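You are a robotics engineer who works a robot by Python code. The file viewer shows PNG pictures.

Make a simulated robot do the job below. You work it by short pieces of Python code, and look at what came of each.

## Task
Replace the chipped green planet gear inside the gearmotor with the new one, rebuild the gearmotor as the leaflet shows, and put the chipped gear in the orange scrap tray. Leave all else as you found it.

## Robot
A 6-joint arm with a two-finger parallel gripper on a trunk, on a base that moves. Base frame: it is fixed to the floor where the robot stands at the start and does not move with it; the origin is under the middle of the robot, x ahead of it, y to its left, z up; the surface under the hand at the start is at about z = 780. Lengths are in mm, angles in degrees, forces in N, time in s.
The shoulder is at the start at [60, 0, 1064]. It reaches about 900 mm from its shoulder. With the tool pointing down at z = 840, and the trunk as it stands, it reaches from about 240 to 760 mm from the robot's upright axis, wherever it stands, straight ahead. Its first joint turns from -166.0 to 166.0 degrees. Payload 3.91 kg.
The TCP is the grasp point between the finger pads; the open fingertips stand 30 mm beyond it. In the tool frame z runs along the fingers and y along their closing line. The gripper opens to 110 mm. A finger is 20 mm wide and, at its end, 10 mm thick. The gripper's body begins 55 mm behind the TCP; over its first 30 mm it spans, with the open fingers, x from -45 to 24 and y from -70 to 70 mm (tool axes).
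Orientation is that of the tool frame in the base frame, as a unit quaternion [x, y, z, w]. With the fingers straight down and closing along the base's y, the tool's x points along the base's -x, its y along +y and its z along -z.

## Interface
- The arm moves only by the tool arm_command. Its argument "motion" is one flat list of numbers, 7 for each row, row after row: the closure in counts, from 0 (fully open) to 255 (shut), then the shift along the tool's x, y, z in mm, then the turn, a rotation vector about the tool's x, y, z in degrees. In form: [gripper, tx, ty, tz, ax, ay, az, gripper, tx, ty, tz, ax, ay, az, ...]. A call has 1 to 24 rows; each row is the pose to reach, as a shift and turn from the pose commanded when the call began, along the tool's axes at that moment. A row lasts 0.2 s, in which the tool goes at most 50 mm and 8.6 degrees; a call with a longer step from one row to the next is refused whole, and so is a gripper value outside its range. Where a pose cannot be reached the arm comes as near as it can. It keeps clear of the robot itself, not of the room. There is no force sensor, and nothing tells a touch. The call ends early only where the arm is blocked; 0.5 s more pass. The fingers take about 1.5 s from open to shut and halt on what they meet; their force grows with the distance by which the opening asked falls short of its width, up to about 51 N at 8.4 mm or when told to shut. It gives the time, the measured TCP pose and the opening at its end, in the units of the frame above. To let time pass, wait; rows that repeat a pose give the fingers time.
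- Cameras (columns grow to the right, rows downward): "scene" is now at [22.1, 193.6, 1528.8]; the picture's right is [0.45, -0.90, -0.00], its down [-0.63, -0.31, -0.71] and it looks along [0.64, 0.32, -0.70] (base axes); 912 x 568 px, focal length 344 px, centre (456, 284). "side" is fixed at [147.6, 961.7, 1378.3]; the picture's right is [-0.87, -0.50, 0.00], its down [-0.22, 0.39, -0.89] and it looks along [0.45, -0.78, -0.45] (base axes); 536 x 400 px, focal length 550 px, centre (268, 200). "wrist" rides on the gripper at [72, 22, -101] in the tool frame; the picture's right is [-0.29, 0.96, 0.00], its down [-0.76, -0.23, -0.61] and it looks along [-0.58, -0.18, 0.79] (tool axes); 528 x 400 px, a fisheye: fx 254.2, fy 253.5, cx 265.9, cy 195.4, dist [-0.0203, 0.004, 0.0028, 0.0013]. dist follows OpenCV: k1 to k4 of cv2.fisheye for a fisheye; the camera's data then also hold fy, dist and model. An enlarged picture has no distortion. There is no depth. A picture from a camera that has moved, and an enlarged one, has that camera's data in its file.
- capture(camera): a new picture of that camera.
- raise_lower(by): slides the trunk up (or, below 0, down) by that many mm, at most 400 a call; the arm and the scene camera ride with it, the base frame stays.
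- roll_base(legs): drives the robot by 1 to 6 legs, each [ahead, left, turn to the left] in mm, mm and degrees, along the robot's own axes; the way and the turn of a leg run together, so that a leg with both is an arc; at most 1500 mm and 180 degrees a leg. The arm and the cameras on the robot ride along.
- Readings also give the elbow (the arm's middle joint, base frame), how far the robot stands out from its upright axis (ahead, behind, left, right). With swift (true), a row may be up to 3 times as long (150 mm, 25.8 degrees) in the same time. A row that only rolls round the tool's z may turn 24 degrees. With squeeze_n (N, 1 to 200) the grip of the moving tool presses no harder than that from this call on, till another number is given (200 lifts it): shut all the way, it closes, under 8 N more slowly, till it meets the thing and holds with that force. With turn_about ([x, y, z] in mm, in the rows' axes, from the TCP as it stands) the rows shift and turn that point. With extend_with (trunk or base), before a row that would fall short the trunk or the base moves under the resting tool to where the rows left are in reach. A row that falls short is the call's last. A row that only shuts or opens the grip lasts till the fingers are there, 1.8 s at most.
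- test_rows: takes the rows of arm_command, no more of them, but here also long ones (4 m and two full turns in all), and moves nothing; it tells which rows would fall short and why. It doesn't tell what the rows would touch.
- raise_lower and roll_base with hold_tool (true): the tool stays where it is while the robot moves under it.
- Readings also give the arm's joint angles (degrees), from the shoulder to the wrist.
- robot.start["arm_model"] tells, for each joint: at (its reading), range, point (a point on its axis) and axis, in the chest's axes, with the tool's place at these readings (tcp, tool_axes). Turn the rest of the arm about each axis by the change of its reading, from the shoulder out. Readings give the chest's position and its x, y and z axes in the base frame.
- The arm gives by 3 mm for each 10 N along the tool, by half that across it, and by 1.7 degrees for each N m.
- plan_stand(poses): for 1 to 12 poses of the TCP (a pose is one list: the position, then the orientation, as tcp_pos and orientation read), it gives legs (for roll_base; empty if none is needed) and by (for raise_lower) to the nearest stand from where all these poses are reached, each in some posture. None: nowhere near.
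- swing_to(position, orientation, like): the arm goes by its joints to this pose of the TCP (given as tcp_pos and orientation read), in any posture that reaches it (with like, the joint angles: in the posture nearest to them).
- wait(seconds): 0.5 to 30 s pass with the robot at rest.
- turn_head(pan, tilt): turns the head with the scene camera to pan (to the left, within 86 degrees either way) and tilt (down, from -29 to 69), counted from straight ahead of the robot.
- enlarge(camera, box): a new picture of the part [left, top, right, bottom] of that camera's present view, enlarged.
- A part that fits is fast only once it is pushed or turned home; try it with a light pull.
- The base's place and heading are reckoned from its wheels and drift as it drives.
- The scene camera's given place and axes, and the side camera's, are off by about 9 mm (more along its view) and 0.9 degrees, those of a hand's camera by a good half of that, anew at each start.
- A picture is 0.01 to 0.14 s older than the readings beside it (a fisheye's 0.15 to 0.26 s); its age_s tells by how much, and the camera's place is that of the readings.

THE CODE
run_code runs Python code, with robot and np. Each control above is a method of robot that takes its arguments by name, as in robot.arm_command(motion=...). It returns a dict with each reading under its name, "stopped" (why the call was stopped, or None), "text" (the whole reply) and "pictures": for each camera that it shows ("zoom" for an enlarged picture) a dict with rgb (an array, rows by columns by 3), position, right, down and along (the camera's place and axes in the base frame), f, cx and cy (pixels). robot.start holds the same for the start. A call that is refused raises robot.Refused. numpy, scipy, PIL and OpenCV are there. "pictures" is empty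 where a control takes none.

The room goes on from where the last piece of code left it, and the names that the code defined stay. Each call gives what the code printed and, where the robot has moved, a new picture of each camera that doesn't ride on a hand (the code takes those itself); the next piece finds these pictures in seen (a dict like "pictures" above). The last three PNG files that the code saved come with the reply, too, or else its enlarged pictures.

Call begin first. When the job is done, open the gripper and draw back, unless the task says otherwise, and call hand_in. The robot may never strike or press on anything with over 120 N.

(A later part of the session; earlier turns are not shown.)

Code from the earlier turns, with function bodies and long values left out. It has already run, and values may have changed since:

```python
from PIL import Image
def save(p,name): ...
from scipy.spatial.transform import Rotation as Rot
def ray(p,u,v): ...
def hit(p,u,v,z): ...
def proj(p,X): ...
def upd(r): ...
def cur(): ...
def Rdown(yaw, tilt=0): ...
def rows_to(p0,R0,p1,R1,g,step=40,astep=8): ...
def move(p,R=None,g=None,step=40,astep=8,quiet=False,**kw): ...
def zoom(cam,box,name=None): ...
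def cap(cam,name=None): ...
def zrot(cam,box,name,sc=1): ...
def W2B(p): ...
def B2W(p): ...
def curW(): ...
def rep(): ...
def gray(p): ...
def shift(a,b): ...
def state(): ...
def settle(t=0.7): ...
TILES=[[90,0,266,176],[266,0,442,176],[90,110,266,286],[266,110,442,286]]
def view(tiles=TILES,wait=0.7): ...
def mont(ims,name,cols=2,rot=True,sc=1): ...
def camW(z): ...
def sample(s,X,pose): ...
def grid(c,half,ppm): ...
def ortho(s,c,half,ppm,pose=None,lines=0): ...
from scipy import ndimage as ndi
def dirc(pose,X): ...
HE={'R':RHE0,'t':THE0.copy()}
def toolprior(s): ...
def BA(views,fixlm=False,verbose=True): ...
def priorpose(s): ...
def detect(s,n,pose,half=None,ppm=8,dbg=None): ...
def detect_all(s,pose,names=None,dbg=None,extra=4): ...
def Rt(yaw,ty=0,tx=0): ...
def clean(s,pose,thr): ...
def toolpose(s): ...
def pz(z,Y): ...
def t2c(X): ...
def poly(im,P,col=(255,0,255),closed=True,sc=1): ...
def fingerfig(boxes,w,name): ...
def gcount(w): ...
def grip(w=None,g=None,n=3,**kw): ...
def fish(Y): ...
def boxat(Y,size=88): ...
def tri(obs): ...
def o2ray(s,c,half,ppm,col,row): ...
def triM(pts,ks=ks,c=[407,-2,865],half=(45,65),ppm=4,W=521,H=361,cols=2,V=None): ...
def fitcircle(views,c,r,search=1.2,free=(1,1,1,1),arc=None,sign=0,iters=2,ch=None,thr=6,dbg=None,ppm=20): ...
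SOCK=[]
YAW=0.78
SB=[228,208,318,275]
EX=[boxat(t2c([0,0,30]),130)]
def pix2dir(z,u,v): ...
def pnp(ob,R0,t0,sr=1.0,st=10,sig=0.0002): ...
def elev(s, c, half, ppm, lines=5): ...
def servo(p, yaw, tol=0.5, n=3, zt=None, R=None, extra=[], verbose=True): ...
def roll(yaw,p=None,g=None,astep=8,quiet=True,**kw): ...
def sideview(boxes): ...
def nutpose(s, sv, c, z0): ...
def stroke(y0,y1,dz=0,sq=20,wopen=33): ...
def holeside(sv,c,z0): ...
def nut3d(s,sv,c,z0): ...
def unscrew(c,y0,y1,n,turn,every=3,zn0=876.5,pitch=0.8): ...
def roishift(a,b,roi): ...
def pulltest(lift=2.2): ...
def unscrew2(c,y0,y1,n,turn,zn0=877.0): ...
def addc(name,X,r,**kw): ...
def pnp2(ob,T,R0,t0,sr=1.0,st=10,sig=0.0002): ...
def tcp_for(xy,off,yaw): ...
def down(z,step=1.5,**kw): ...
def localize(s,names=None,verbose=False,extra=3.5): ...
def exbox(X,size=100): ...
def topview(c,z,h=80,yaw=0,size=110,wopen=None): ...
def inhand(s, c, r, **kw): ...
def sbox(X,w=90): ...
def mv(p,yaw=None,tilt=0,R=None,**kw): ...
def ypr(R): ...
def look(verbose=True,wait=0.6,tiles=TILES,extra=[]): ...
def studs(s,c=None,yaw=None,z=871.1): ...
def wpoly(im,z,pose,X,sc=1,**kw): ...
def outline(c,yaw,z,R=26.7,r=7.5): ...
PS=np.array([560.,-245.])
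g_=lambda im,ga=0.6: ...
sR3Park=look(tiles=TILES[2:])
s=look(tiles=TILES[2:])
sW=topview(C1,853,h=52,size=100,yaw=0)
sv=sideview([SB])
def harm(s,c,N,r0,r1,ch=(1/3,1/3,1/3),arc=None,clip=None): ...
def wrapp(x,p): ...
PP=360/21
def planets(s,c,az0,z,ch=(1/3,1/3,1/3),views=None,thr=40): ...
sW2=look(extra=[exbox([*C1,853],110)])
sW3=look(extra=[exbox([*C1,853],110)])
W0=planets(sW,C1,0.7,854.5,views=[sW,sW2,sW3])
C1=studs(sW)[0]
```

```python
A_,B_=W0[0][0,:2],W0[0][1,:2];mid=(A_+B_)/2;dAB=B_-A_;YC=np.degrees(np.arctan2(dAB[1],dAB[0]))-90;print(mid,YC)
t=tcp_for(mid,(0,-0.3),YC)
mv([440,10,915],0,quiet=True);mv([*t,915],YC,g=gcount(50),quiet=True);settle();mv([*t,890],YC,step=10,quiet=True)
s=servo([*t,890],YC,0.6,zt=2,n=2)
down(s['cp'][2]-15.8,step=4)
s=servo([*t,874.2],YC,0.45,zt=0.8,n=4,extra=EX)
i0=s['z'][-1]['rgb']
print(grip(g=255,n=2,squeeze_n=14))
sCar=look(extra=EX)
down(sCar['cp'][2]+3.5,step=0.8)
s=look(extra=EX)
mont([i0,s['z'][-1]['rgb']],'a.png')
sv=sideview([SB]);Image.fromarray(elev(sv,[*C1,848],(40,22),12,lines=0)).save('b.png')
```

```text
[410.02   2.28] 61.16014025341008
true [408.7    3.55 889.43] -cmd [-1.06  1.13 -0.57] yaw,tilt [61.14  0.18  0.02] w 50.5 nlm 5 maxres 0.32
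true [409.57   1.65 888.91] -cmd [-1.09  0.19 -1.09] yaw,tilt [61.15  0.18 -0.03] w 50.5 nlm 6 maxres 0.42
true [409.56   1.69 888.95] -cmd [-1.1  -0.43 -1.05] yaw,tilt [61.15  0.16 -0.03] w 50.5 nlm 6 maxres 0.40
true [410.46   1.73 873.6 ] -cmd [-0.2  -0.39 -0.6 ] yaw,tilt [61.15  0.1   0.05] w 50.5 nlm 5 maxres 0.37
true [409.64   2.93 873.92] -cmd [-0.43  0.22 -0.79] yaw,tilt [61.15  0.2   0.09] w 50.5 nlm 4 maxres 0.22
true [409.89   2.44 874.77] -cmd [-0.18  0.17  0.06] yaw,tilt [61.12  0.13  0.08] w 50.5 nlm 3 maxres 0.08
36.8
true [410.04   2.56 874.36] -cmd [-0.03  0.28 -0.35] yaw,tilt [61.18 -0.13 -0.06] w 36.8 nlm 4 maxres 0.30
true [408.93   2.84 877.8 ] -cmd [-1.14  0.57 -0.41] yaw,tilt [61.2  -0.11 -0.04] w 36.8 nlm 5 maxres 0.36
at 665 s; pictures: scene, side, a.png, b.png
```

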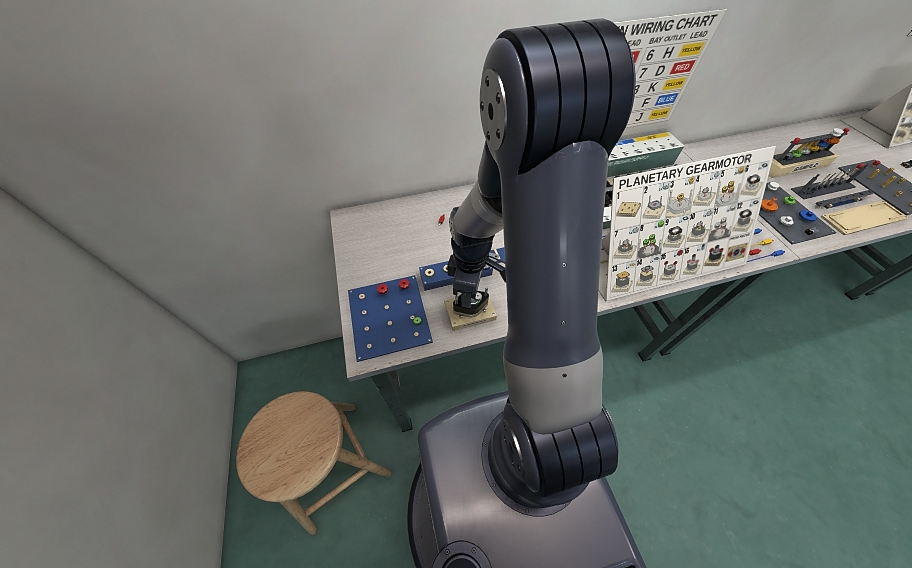

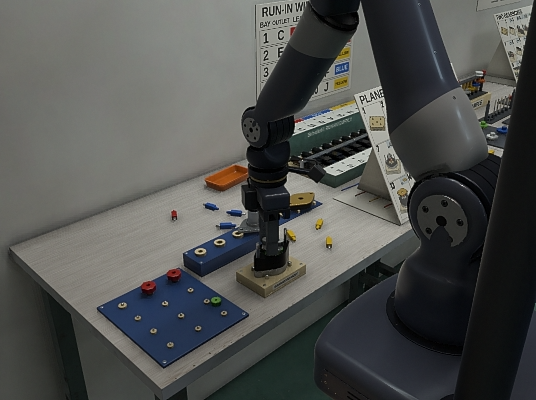

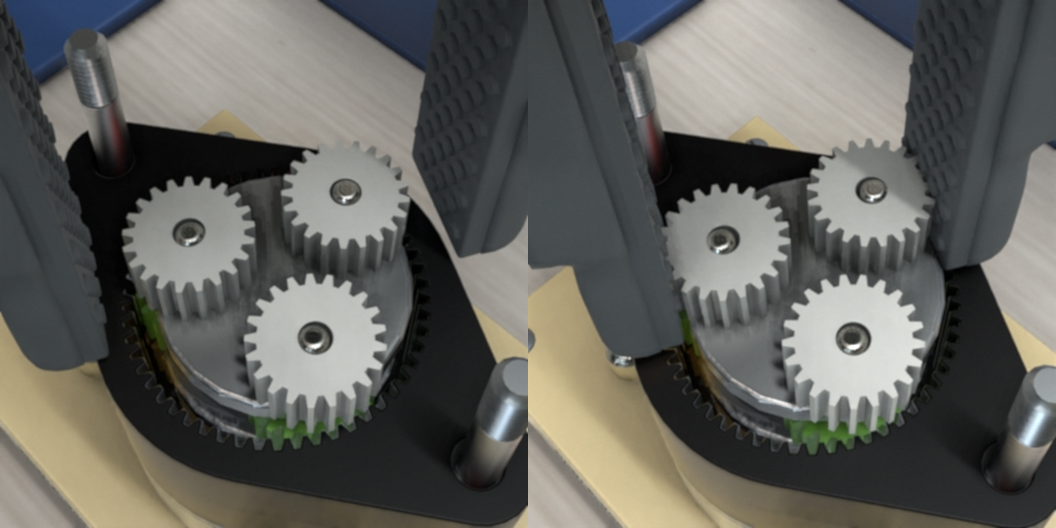

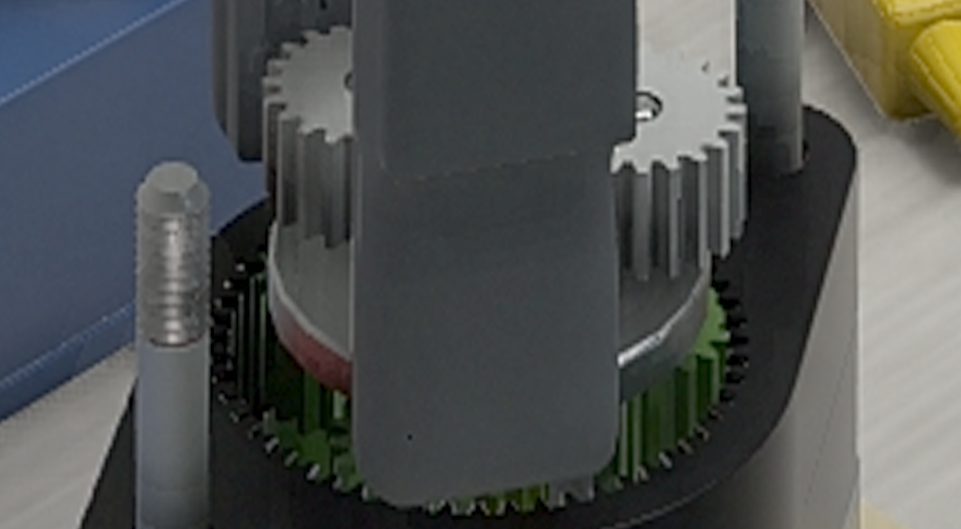

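```python
z0=sCar['cp'][2]
down(z0+15,step=1.2);s=look(extra=EX);i0=s['z'][-1]['rgb'];sv0=zoom('side',SB)['rgb']
down(z0+50,step=4);s=look(extra=EX)
def inhandview(s):
    F=Rot.from_euler('x',180,degrees=True);return {'z':s['z'],'pose':(F*HE['R'],F.apply(HE['t']))}
def carrier_inhand(s,zt=19.65):
    t=inhandview(s);out=[]
    for g in [(0,11.2),(0,-11.6),(19.8,0)]:
        a=fitcircle([t],(g[0],-g[1],-zt),2.22,search=1.6,sign=1,thr=25,free=(1,1,0,0),iters=3);out.append([a[0][0],-a[0][1],a[1]])
    out=np.array(out);print(out,'centre',out[:,:2].mean(0),'R',np.linalg.norm(out[:,:2]-out[:,:2].mean(0),axis=1));return out[:,:2].mean(0),out
oc,_=carrier_inhand(s);carrier_inhand(sCar)
mont([i0,s['z'][-1]['rgb']],'a.png');mont([g_(sv0),g_(zoom('side',[228,195,318,262])['rgb'])],'b.png',rot=False)
```

```text
true [409.68   1.91 888.28] -cmd [-0.38 -0.37 -1.43] yaw,tilt [61.19  0.02 -0.27] w 36.8 nlm 7 maxres 0.33
true [409.7    2.1  924.58] -cmd [-0.36 -0.18 -0.13] yaw,tilt [61.19 -0.07 -0.04] w 36.8 nlm 7 maxres 0.22
[[  1.92  10.62   0.02]
 [ -0.16 -11.27   0.01]
 [ 19.6   -1.18   0.25]] centre [ 7.12 -0.61] R [12.37 12.9  12.49]
[[  0.84  10.63   0.04]
 [ -0.32 -11.32   0.05]
 [ 20.    -1.58   0.04]] centre [ 6.84 -0.76] R [12.87 12.76 13.18]
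at 679 s; pictures: scene, side, a.png, b.png
```

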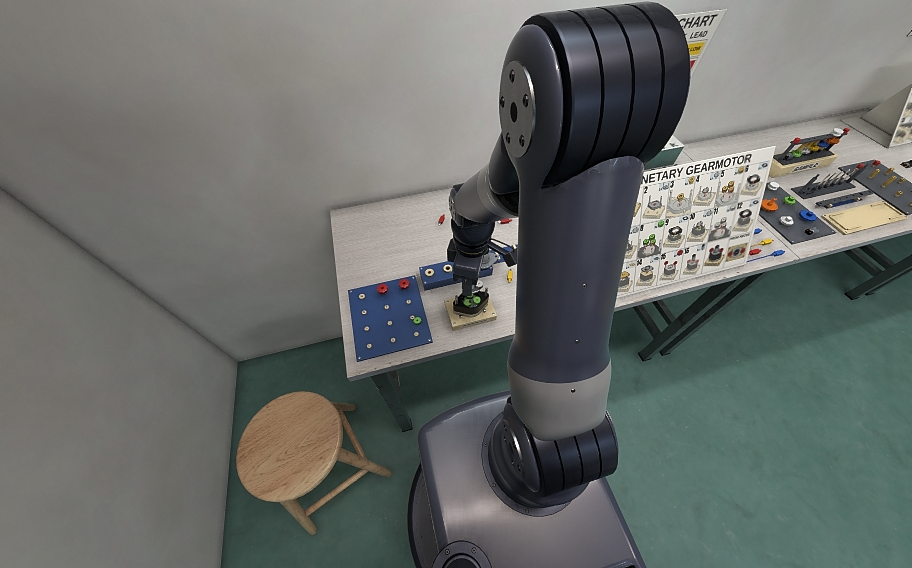

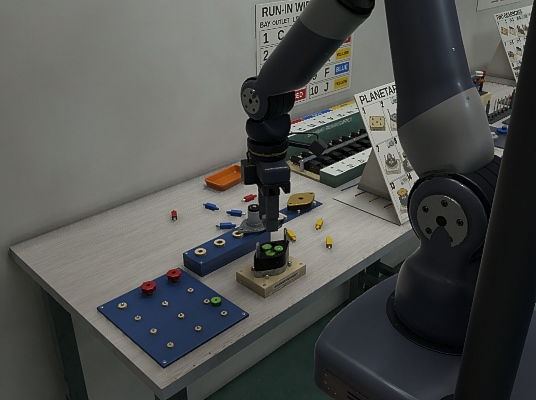

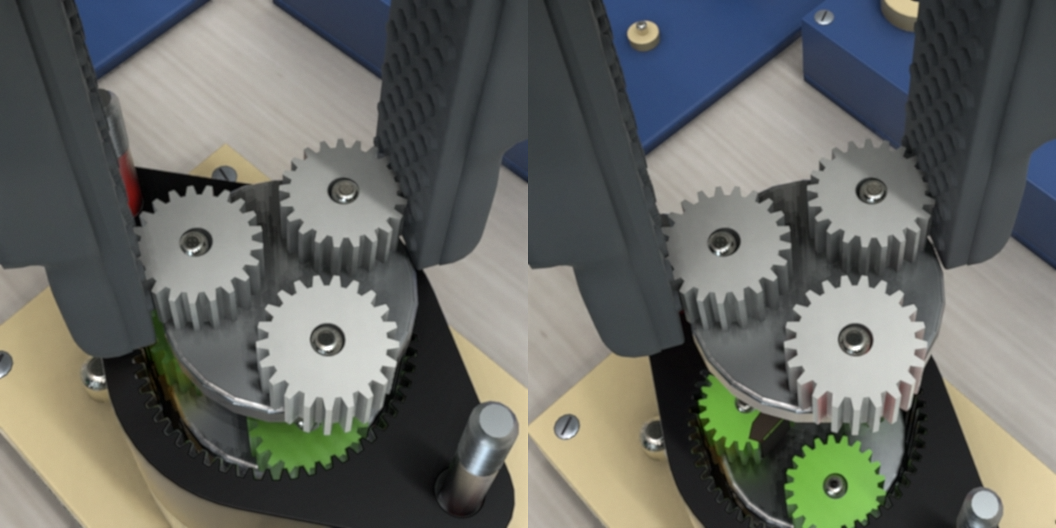

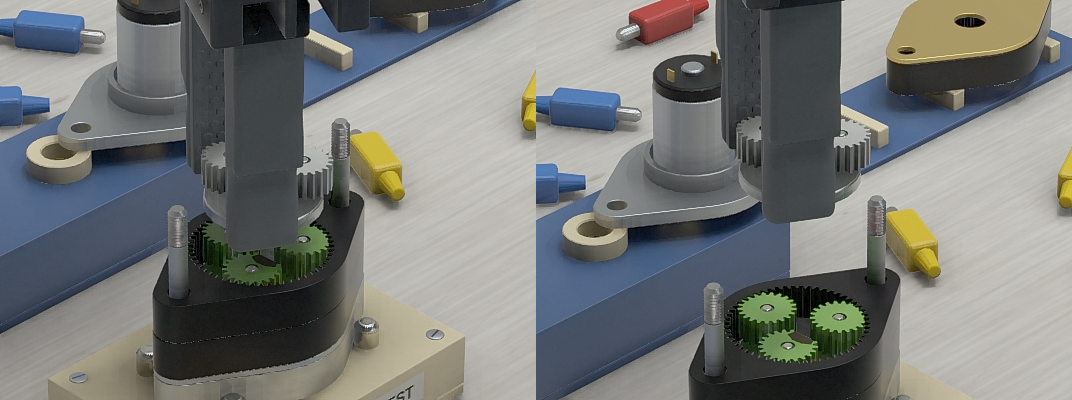

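```python
def carrier_inhand(s,zt=19.65,guess=[(1.5,10.6),(-0.2,-11.3),(20.2,-2)]):
    t=inhandview(s);out=[]
    for g in guess:
        a=fitcircle([t],(g[0],-g[1],-zt),2.22,search=1.3,sign=1,thr=25,free=(1,1,0,0),iters=3);out.append([a[0][0],-a[0][1],a[1]])
    out=np.array(out);c=out[:,:2].mean(0);print(out.ravel(),'centre',c,'R',np.linalg.norm(out[:,:2]-c,axis=1));return c,out
oc,o3=carrier_inhand(s)
t=tcp_for(SOCK[1],oc,YC)
mv([*t,925],YC,step=20,quiet=True);mv([*t,863],step=10,quiet=True)
s=look(extra=EX);oc,o3=carrier_inhand(s,guess=o3[:,:2]);t=tcp_for(SOCK[1],oc,YC)
s=servo([*t,860.5],YC,0.4,zt=1,n=4,extra=EX);oc,o3=carrier_inhand(s,guess=o3[:,:2])
print('carrier centre',s['tp']+s['tR'].apply([*oc,40]),SOCK[1])
save(zoom('side',sbox(SOCK[1]+[0,0,10])),'b.png');mont([s['z'][-1]['rgb']],'a.png',cols=1)
```

```text
[  1.93  10.61   0.04  -0.15 -11.27   0.02  20.58  -2.26   0.04] centre [ 7.45 -0.97] R [12.83 12.8  13.19]
true [528.78  29.83 864.25] -cmd [-0.4  -0.44  1.25] yaw,tilt [61.22 -0.1  -0.03] w 36.8 nlm 4 maxres 0.16
[  1.92  10.6    0.05  -0.13 -11.26   0.03  20.59  -2.25   0.04] centre [ 7.46 -0.97] R [12.83 12.79 13.19]
true [528.75  29.88 864.15] -cmd [-0.43 -0.4   1.15] yaw,tilt [61.21 -0.1  -0.04] w 36.8 nlm 4 maxres 0.17
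true [528.54  30.6  861.21] -cmd [-1.01 -0.02  1.32] yaw,tilt [61.2  -0.12 -0.05] w 36.8 nlm 4 maxres 0.24
true [529.1   30.07 860.33] -cmd [-1.   -0.27  1.04] yaw,tilt [61.21 -0.11 -0.04] w 36.8 nlm 4 maxres 0.23
[  1.93  10.6    0.03  -0.13 -11.26   0.04  20.6   -2.25   0.04] centre [ 7.47 -0.97] R [12.83 12.79 13.2 ]
carrier centre [526.38  22.99 820.34] [526.44  23.28 816.37]
at 698 s; pictures: scene, side, b.png, a.png
```

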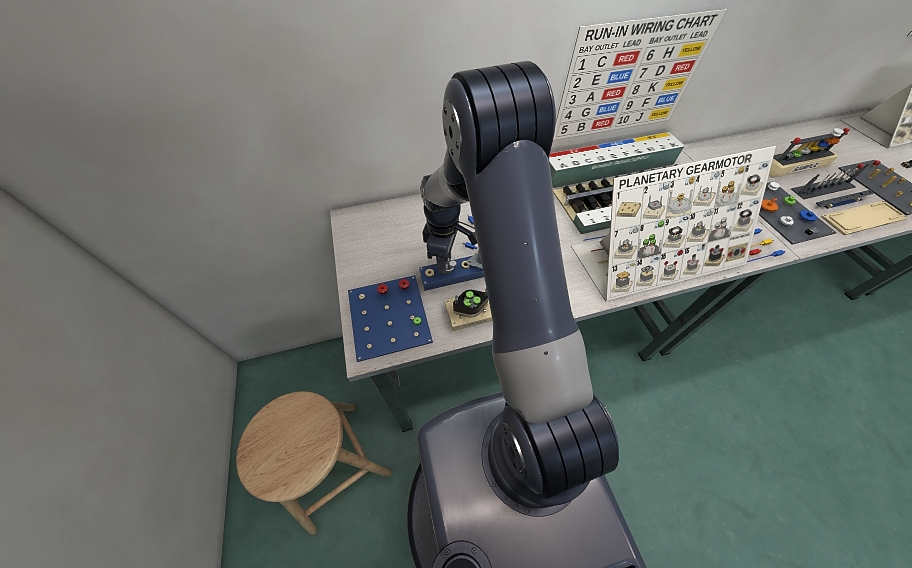

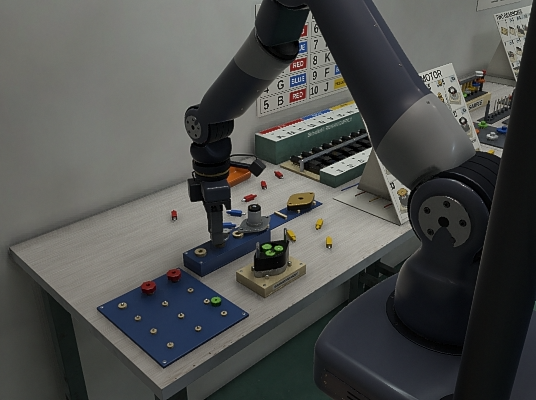

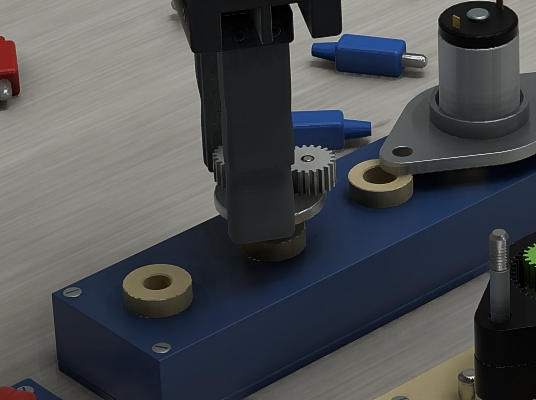

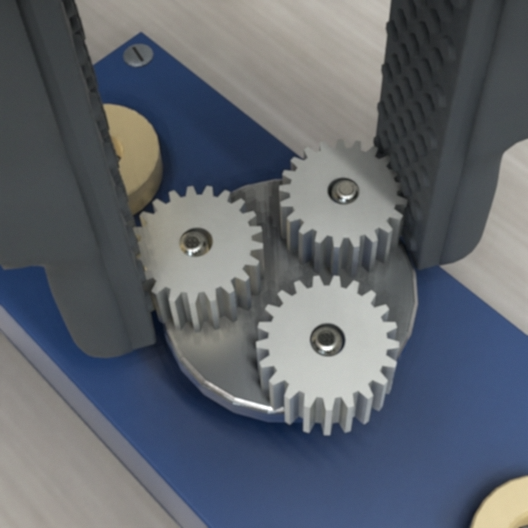

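```python
down(s['cp'][2]-5,step=1);s=look(extra=EX);oc,o3=carrier_inhand(s,guess=o3[:,:2])
if s['tp'][2]<856.5:
    down(s['cp'][2]-(s['tp'][2]-848.5),step=1.2);s=look(extra=EX);oc,o3=carrier_inhand(s,guess=o3[:,:2])
save(zoom('side',sbox(SOCK[1]+[0,0,10])),'b.png');mont([s['z'][-1]['rgb']],'a.png',cols=1)
```

```text
true [529.72  30.41 855.72] -cmd [-0.38  0.07  1.43] yaw,tilt [61.16  0.05 -0.06] w 36.8 nlm 5 maxres 0.32
[  1.94  10.61   0.04  -0.13 -11.26   0.03  20.6   -2.25   0.04] centre [ 7.47 -0.96] R [12.83 12.8  13.19]
true [529.64  31.05 849.11] -cmd [-0.46  0.7   2.04] yaw,tilt [61.19  0.05 -0.1 ] w 37.1 nlm 4 maxres 0.45
[  1.89  10.64   0.05  -0.12 -11.29   0.04  20.56  -2.26   0.04] centre [ 7.45 -0.97] R [12.87 12.79 13.18]
at 710 s; pictures: scene, side, b.png, a.png
```

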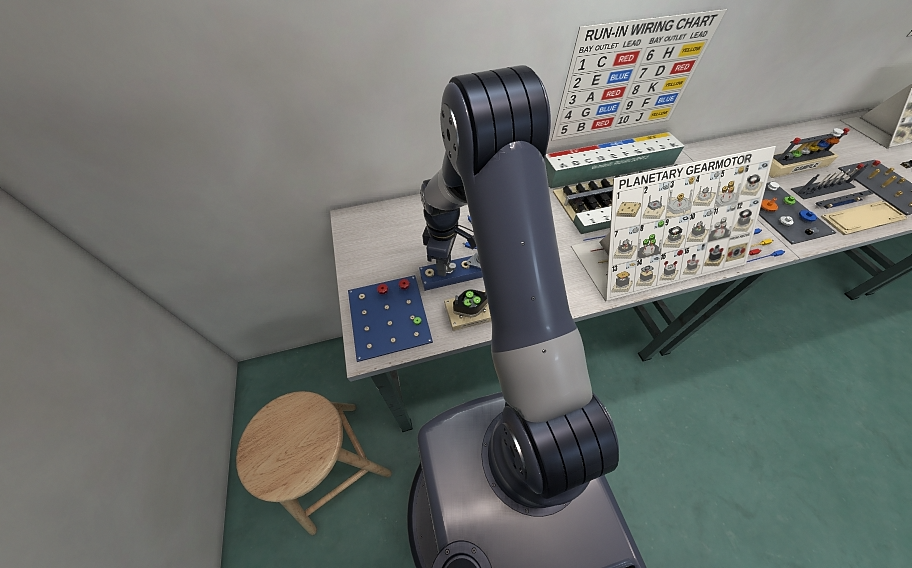

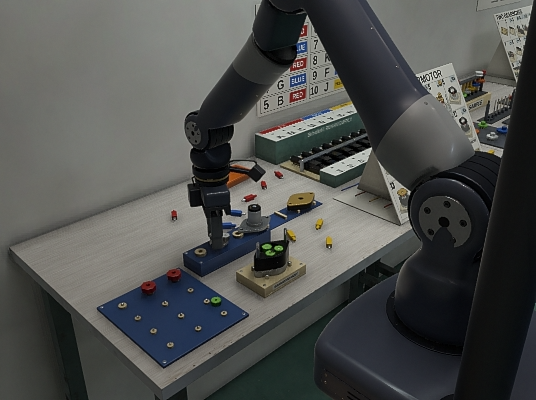

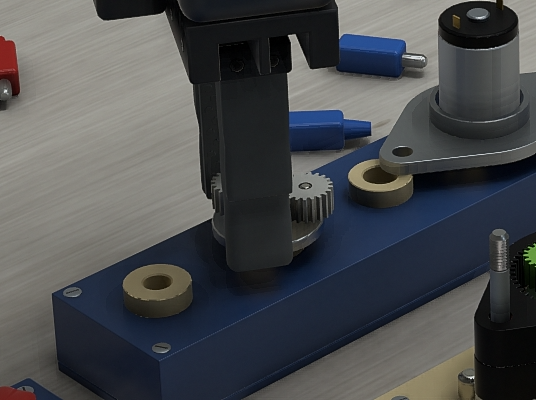

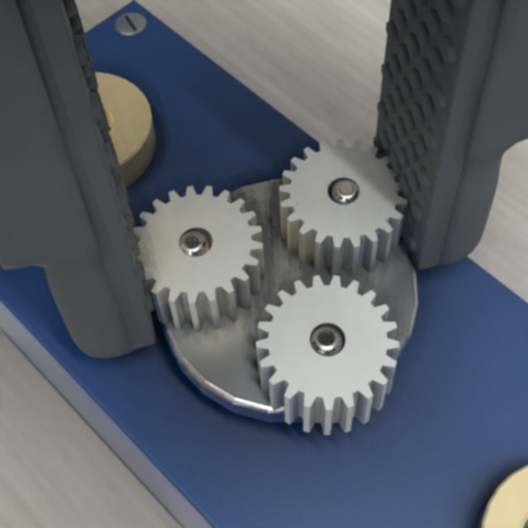

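```python
sCarPark=s
grip(50,n=1);down(900,step=12);mv([500,10,915],0,quiet=True)
sC=topview(SOCK[1],829,h=72,size=100,yaw=0,wopen=98)
WP=planets(sC,SOCK[1][:2]+[0.5,0.7],5,828.9)
Image.fromarray(ortho(sC,[*SOCK[1][:2],828.9],(25,25),12,lines=10)).save('c.png')
sG=topview(C1,841,h=62,size=100,yaw=0)
st=studs(sG);print(st)
Image.fromarray(g_(ortho(sG,[*C1,841.6],(27,27),18,lines=10),0.55)).save('a.png')
sv=sideview([SB]);Image.fromarray(elev(sv,[*C1,840],(32,22),14,lines=2)).save('b.png')
```

```text
true [594.16   7.24 900.85] -cmd [ 0.02 -0.19 -0.15] yaw,tilt [ 0.07 -0.06  0.  ] w 98.5 nlm 1 maxres 0.01
centre [526.7  24. ] az 6.64 R [13.04 13.07 13.29]
[[539.63  25.64 828.9    2.26  -5.37  45.  ]
 [519.02  34.58 828.9    2.29   2.09  45.  ]
 [521.45  11.79 828.9    2.26   1.71  37.15]] phase rel. radial [ 5.14 -4.54 -4.93]
true [473.27 -17.91 901.93] -cmd [-0.9   1.21 -1.07] yaw,tilt [ 0.06  0.12 -0.01] w 98.5 nlm 7 maxres 0.25
(array([406.36,  -3.28]), np.float64(2.246499397907289), np.float64(71.90583500289338), array([2.04, 2.13]))
at 719 s; pictures: scene, side, c.png, a.png, b.png
```

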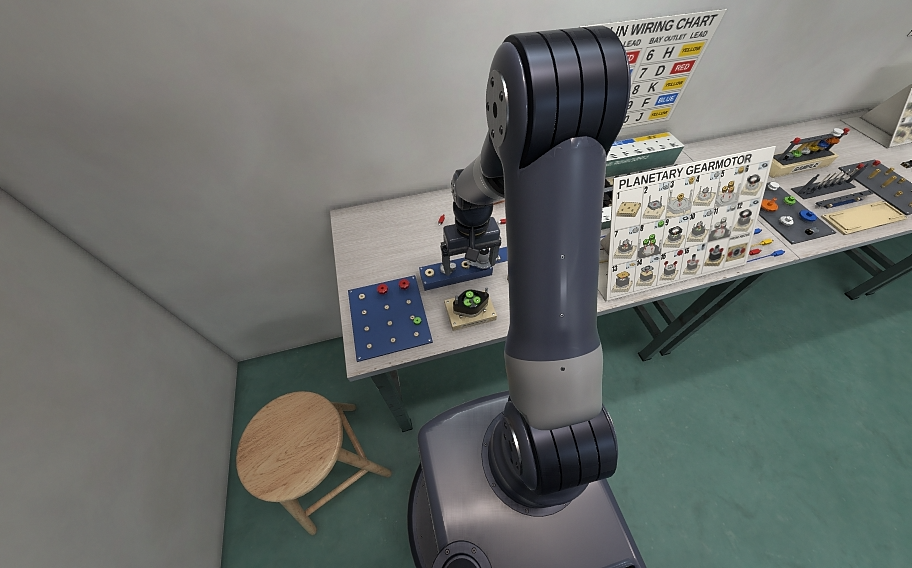

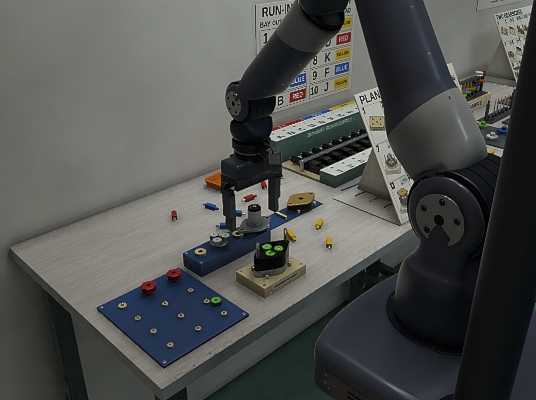

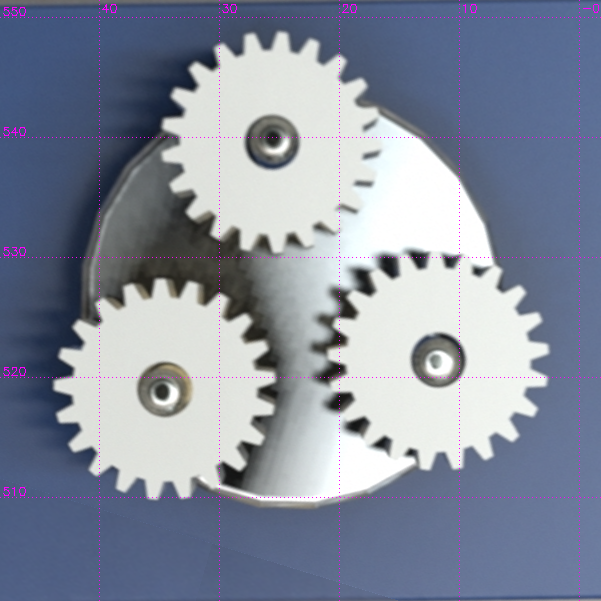

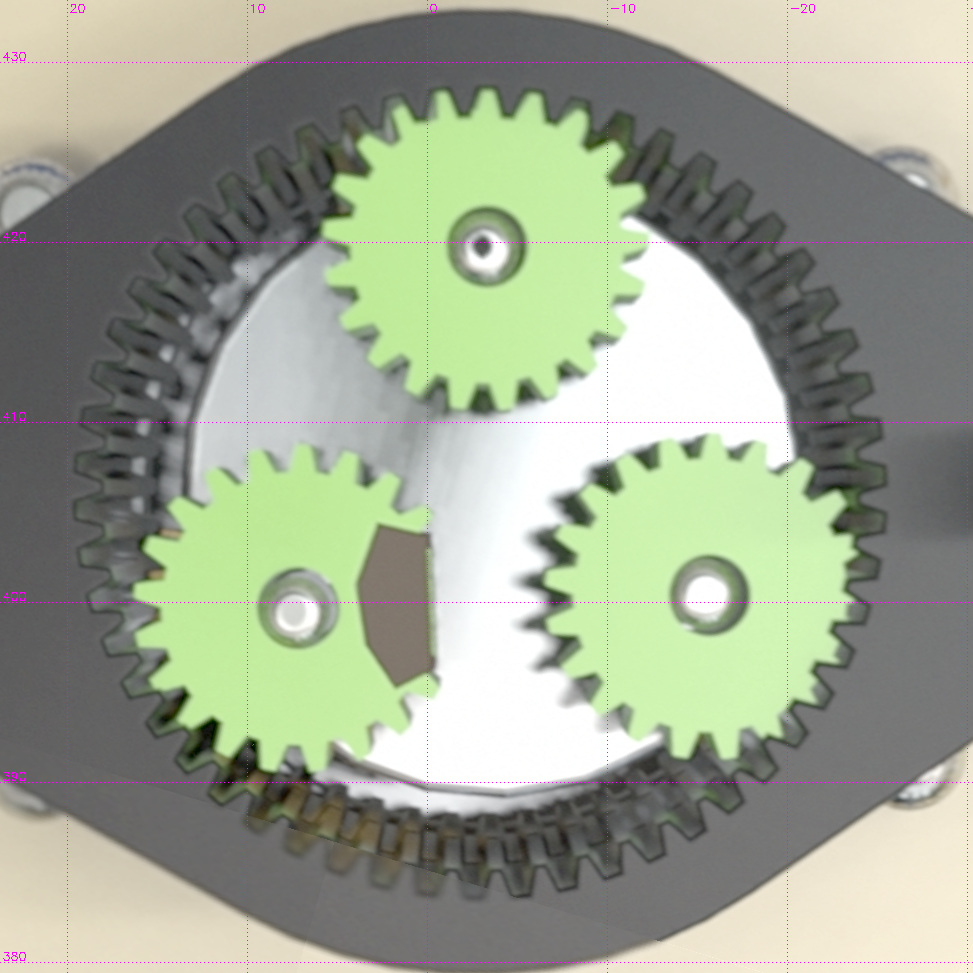

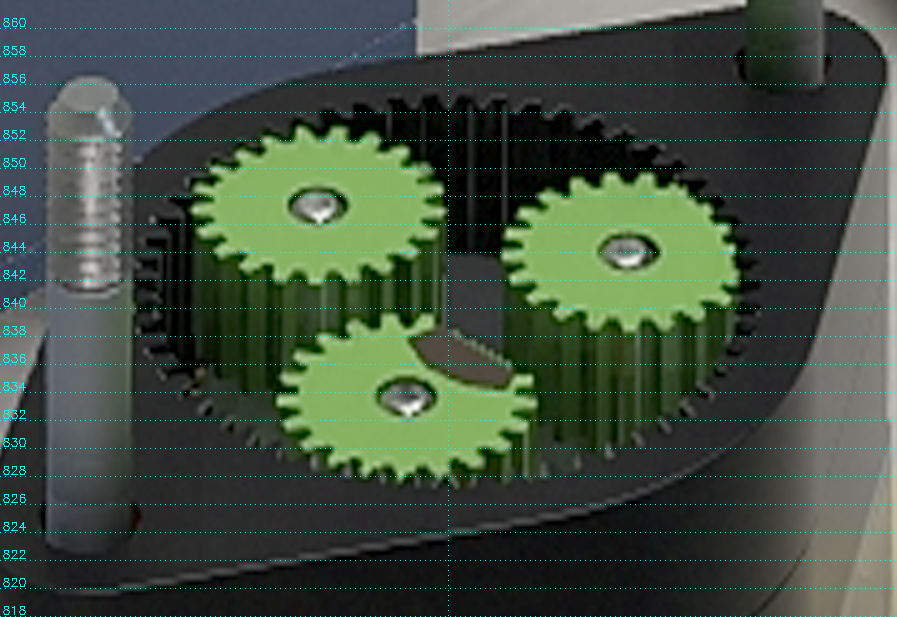

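```python
GR=(0.0,1.0,-0.7)
G0=planets(sG,C1,2.2,841.4,ch=GR,thr=15)
a=fitcircle([sG],(*C1,841.8),26.7,search=1.2,sign=1,thr=20,free=(1,1,0,1),arc=np.r_[np.arange(-25,28,2.),np.arange(157,208,2.)]);print(a)
c2=np.array([a[0][0],C1[1]]);Y1=st[1]
mv([*c2,915],Y1,quiet=True);mv([*c2,864],Y1,step=8,quiet=True)
s=servo([*(c2+[0,0.3]),861.8],Y1,0.45,zt=0.8,n=4)
print(grip(g=255,n=2,squeeze_n=25))
sR2=look()
down(sR2['cp'][2]+5,step=0.8)
s=look()
save(zoom('side',SB),'b.png')
mont([g_(z['rgb'],0.7) for z in s['z'][2:4]][::-1],'a.png')
```

```text
centre [406.63  -3.92] az 2.27 R [13.2  13.12 13.31]
[[419.81  -3.29 841.4    2.24  -1.27  28.25]
 [399.68   7.21 841.4    2.28  -1.83  34.9 ]
 [400.4  -15.68 841.4    2.24  -1.49  11.57]] phase rel. radial [-3.54 -4.1  -3.77]
(array([406.12,  -2.9 , 841.8 ,  26.84]), 0.01827259239952994, 53)
true [405.59  -3.44 864.68] -cmd [-0.53 -0.18  0.68] yaw,tilt [ 2.22  0.08 -0.1 ] w 98.5 nlm 6 maxres 0.39
true [406.23  -3.68 861.95] -cmd [-0.35 -0.82  0.4 ] yaw,tilt [ 2.23  0.07 -0.11] w 98.5 nlm 6 maxres 0.34
true [406.29  -3.64 861.97] -cmd [-0.28 -1.38  0.42] yaw,tilt [ 2.21  0.02 -0.05] w 98.5 nlm 6 maxres 0.42
true [406.1   -2.11 861.54] -cmd [-0.47 -0.43 -0.01] yaw,tilt [2.2  0.09 0.01] w 98.5 nlm 5 maxres 0.28
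true [406.3   -2.69 861.15] -cmd [-0.28 -0.28 -0.4 ] yaw,tilt [ 2.21  0.04 -0.11] w 98.5 nlm 6 maxres 0.40
86.5
true [406.03  -2.72 861.26] -cmd [-0.54 -0.31 -0.29] yaw,tilt [ 2.08 -0.05 -0.28] w 86.5 nlm 6 maxres 0.44
true [405.97  -2.29 866.25] -cmd [-0.61  0.12 -0.3 ] yaw,tilt [ 2.12 -0.12 -0.34] w 86.5 nlm 6 maxres 0.34
at 731 s; pictures: scene, side, b.png, a.png
```

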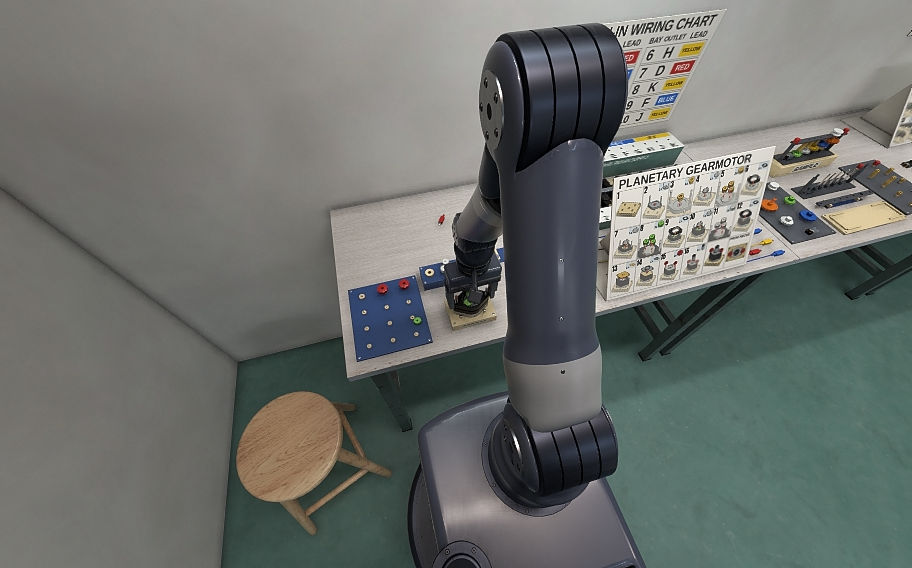

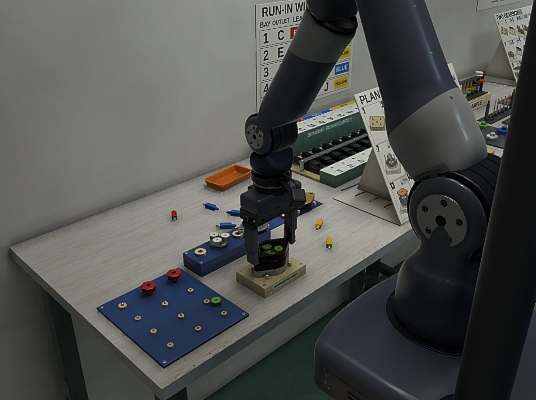

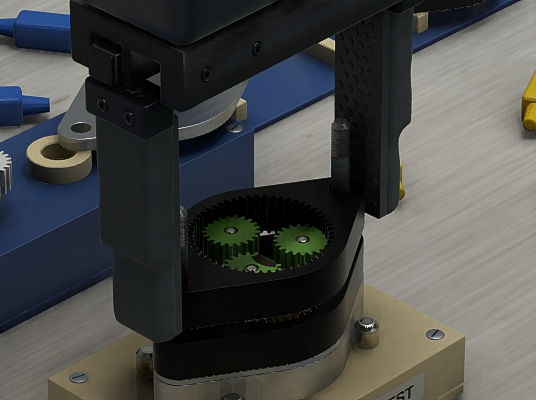

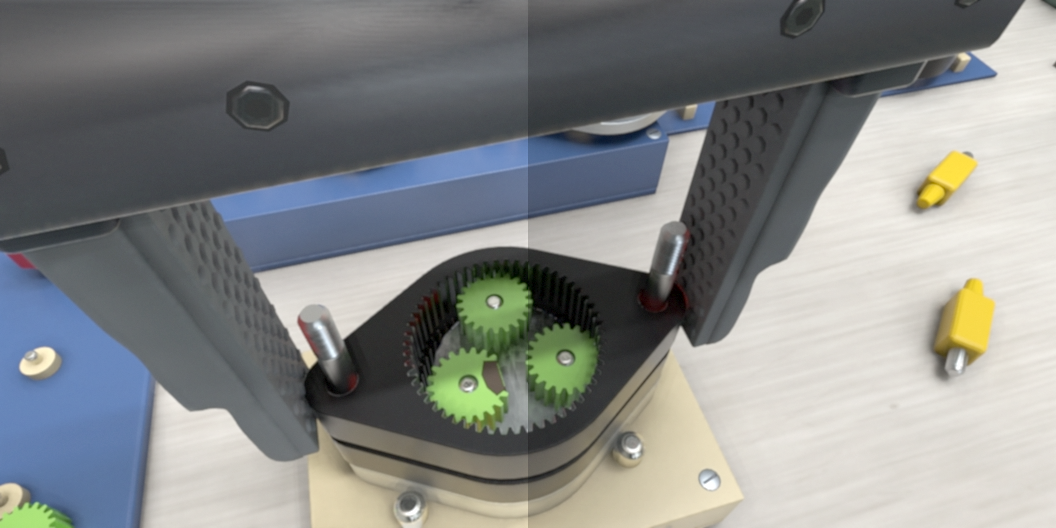

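```python
z0=sR2['cp'][2]
down(z0+15,step=1);s=look();print(s['w'])
down(z0+50,step=1.8);s=look();sR2h=s
i0=zoom('side',SB)['rgb']
PR2=np.array([600.,150.])
if s['w']>80:
    down(925,step=6)
    mv([*PR2,925],YAW,step=20,quiet=True);mv([*PR2,822],step=12,quiet=True)
    s=look()
    for zc in (817,815,813.5,812):
        down(zc,step=1.5);s=look()
        if s['tp'][2]-s['cp'][2]>0.8:break
mont([g_(i0),g_(zoom('side',sbox([*PR2,790]))['rgb'])],'b.png',rot=False)
mont([g_(z['rgb'],0.7) for z in s['z'][2:4]][::-1],'a.png')
```

```text
true [405.74  -2.15 876.68] -cmd [-0.83  0.26  0.13] yaw,tilt [ 2.09 -0.19 -0.38] w 86.5 nlm 7 maxres 0.32
86.5
true [406.06  -2.58 911.05] -cmd [-0.51 -0.17 -0.5 ] yaw,tilt [ 2.15 -0.18 -0.29] w 86.5 nlm 8 maxres 0.25
true [599.47 149.86 821.29] -cmd [-0.53 -0.14 -0.71] yaw,tilt [ 0.64  0.04 -0.02] w 86.5 nlm 1 maxres 0.02
true [599.75 149.85 817.2 ] -cmd [-0.25 -0.15  0.2 ] yaw,tilt [ 0.66  0.03 -0.04] w 86.5 nlm 1 maxres 0.03
true [599.47 150.48 814.69] -cmd [-0.53  0.48 -0.31] yaw,tilt [ 0.64  0.04 -0.03] w 86.5 nlm 1 maxres 0.01
true [599.23 150.21 813.37] -cmd [-0.77  0.21 -0.13] yaw,tilt [ 0.63  0.03 -0.05] w 86.5 nlm 1 maxres 0.03
true [599.26 150.63 812.66] -cmd [-0.74  0.63  0.66] yaw,tilt [ 0.64 -0.01 -0.06] w 86.5 nlm 1 maxres 0.03
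at 752 s; pictures: scene, side, b.png, a.png
```

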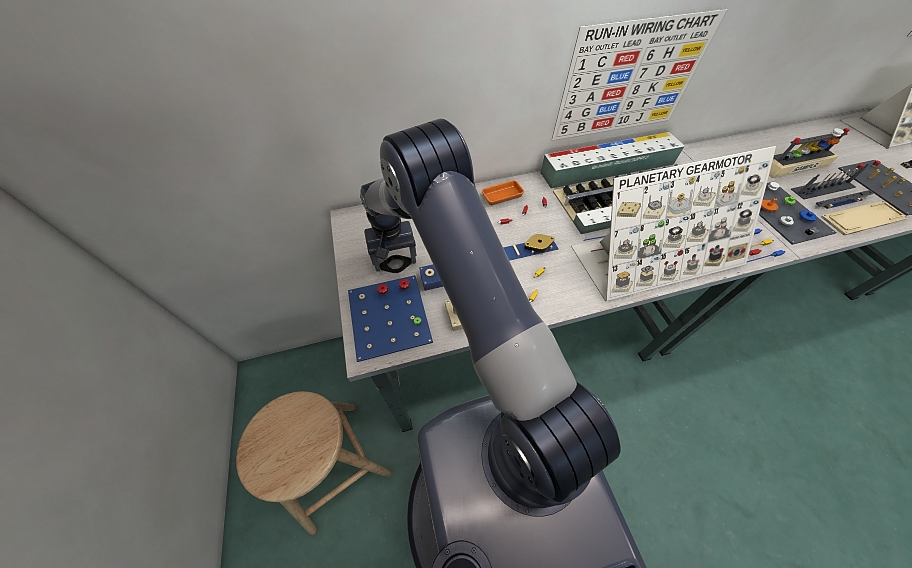

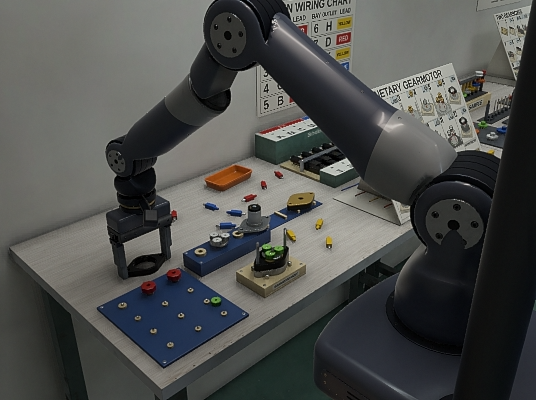

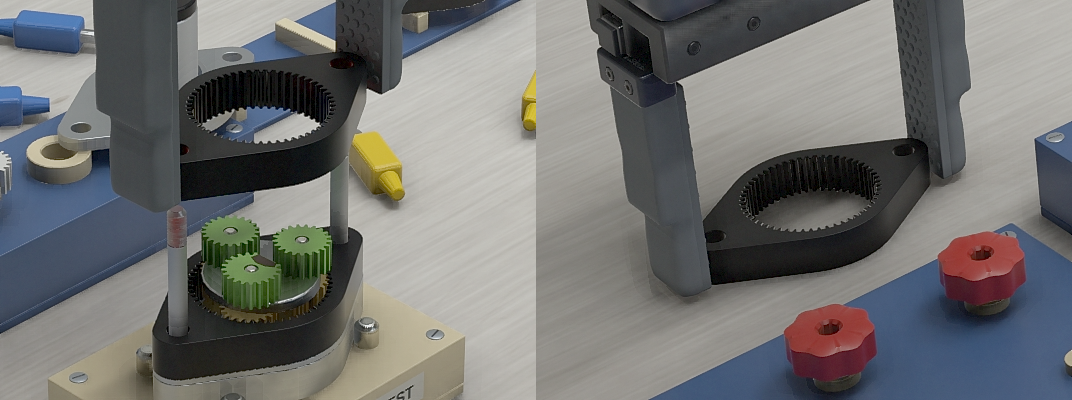

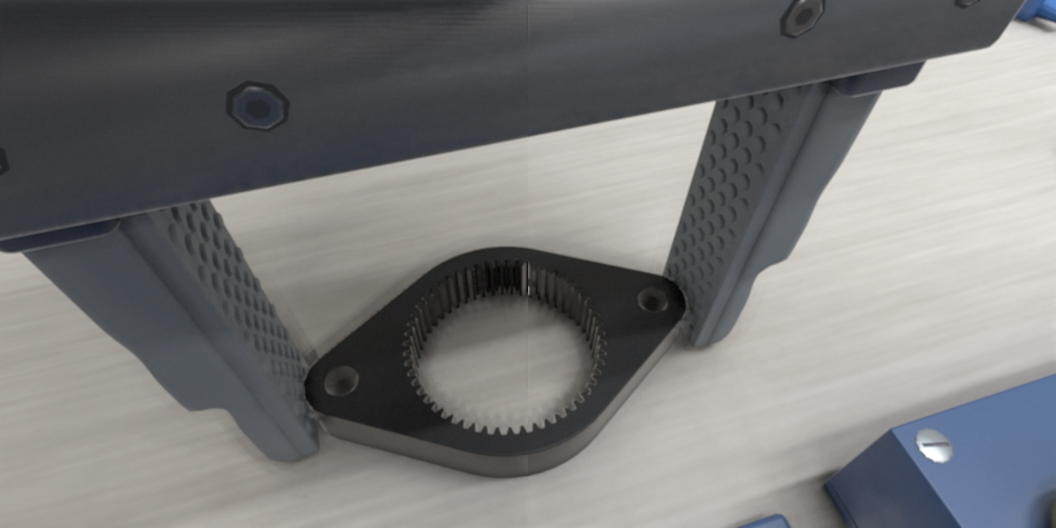

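```python
sR2Park=s
grip(98,n=1);down(930,step=20)
sN=topview([412,131],795,h=75,size=100,yaw=0,wopen=60)
a=ortho(sN,[412,131,795],(22,22),14,lines=10)
mv([440,100,870],40,quiet=True);sN2=look(extra=[exbox([412,131,795],100)])
mv([440,100,920],0,quiet=True)
sG=topview(C1,841,h=62,size=100,yaw=0)
st=studs(sG);print(st)
G0=planets(sG,C1+[0.2,-0.6],2.2,841.4,ch=GR,thr=15)
b=ortho(sG,[*C1,841.4],(22,22),14,lines=10)
mont([a,b],'a.png',rot=False)
Image.fromarray(ortho(sN2,[412,131,795],(22,22),14,lines=10)).save('b.png')
```

```text
true [479.53 113.72 871.18] -cmd [-0.18 -1.43  1.18] yaw,tilt [ 0.15 -0.1  -0.11] w 59.7 nlm 12 maxres 0.27
true [439.34  99.06 871.24] -cmd [-0.66 -0.94  1.24] yaw,tilt [39.85 -0.06 -0.13] w 59.7 nlm 11 maxres 0.30
true [474.93 -19.43 902.82] -cmd [ 0.76 -0.32 -0.18] yaw,tilt [-0.07  0.03 -0.06] w 59.7 nlm 7 maxres 0.34
(array([406.5 ,  -2.98]), np.float64(2.2301270664807187), np.float64(71.93584947196473), array([2.04, 2.07]))
centre [406.7   -3.52] az 2.38 R [13.12 13.09 13.13]
[[419.8   -2.96 841.4    2.25  -1.92  31.23]
 [399.7    7.54 841.4    2.28  -1.83  30.94]
 [400.6  -15.15 841.4    2.25  -1.9   29.65]] phase rel. radial [-4.29 -4.2  -4.27]
at 762 s; pictures: scene, side, a.png, b.png
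```

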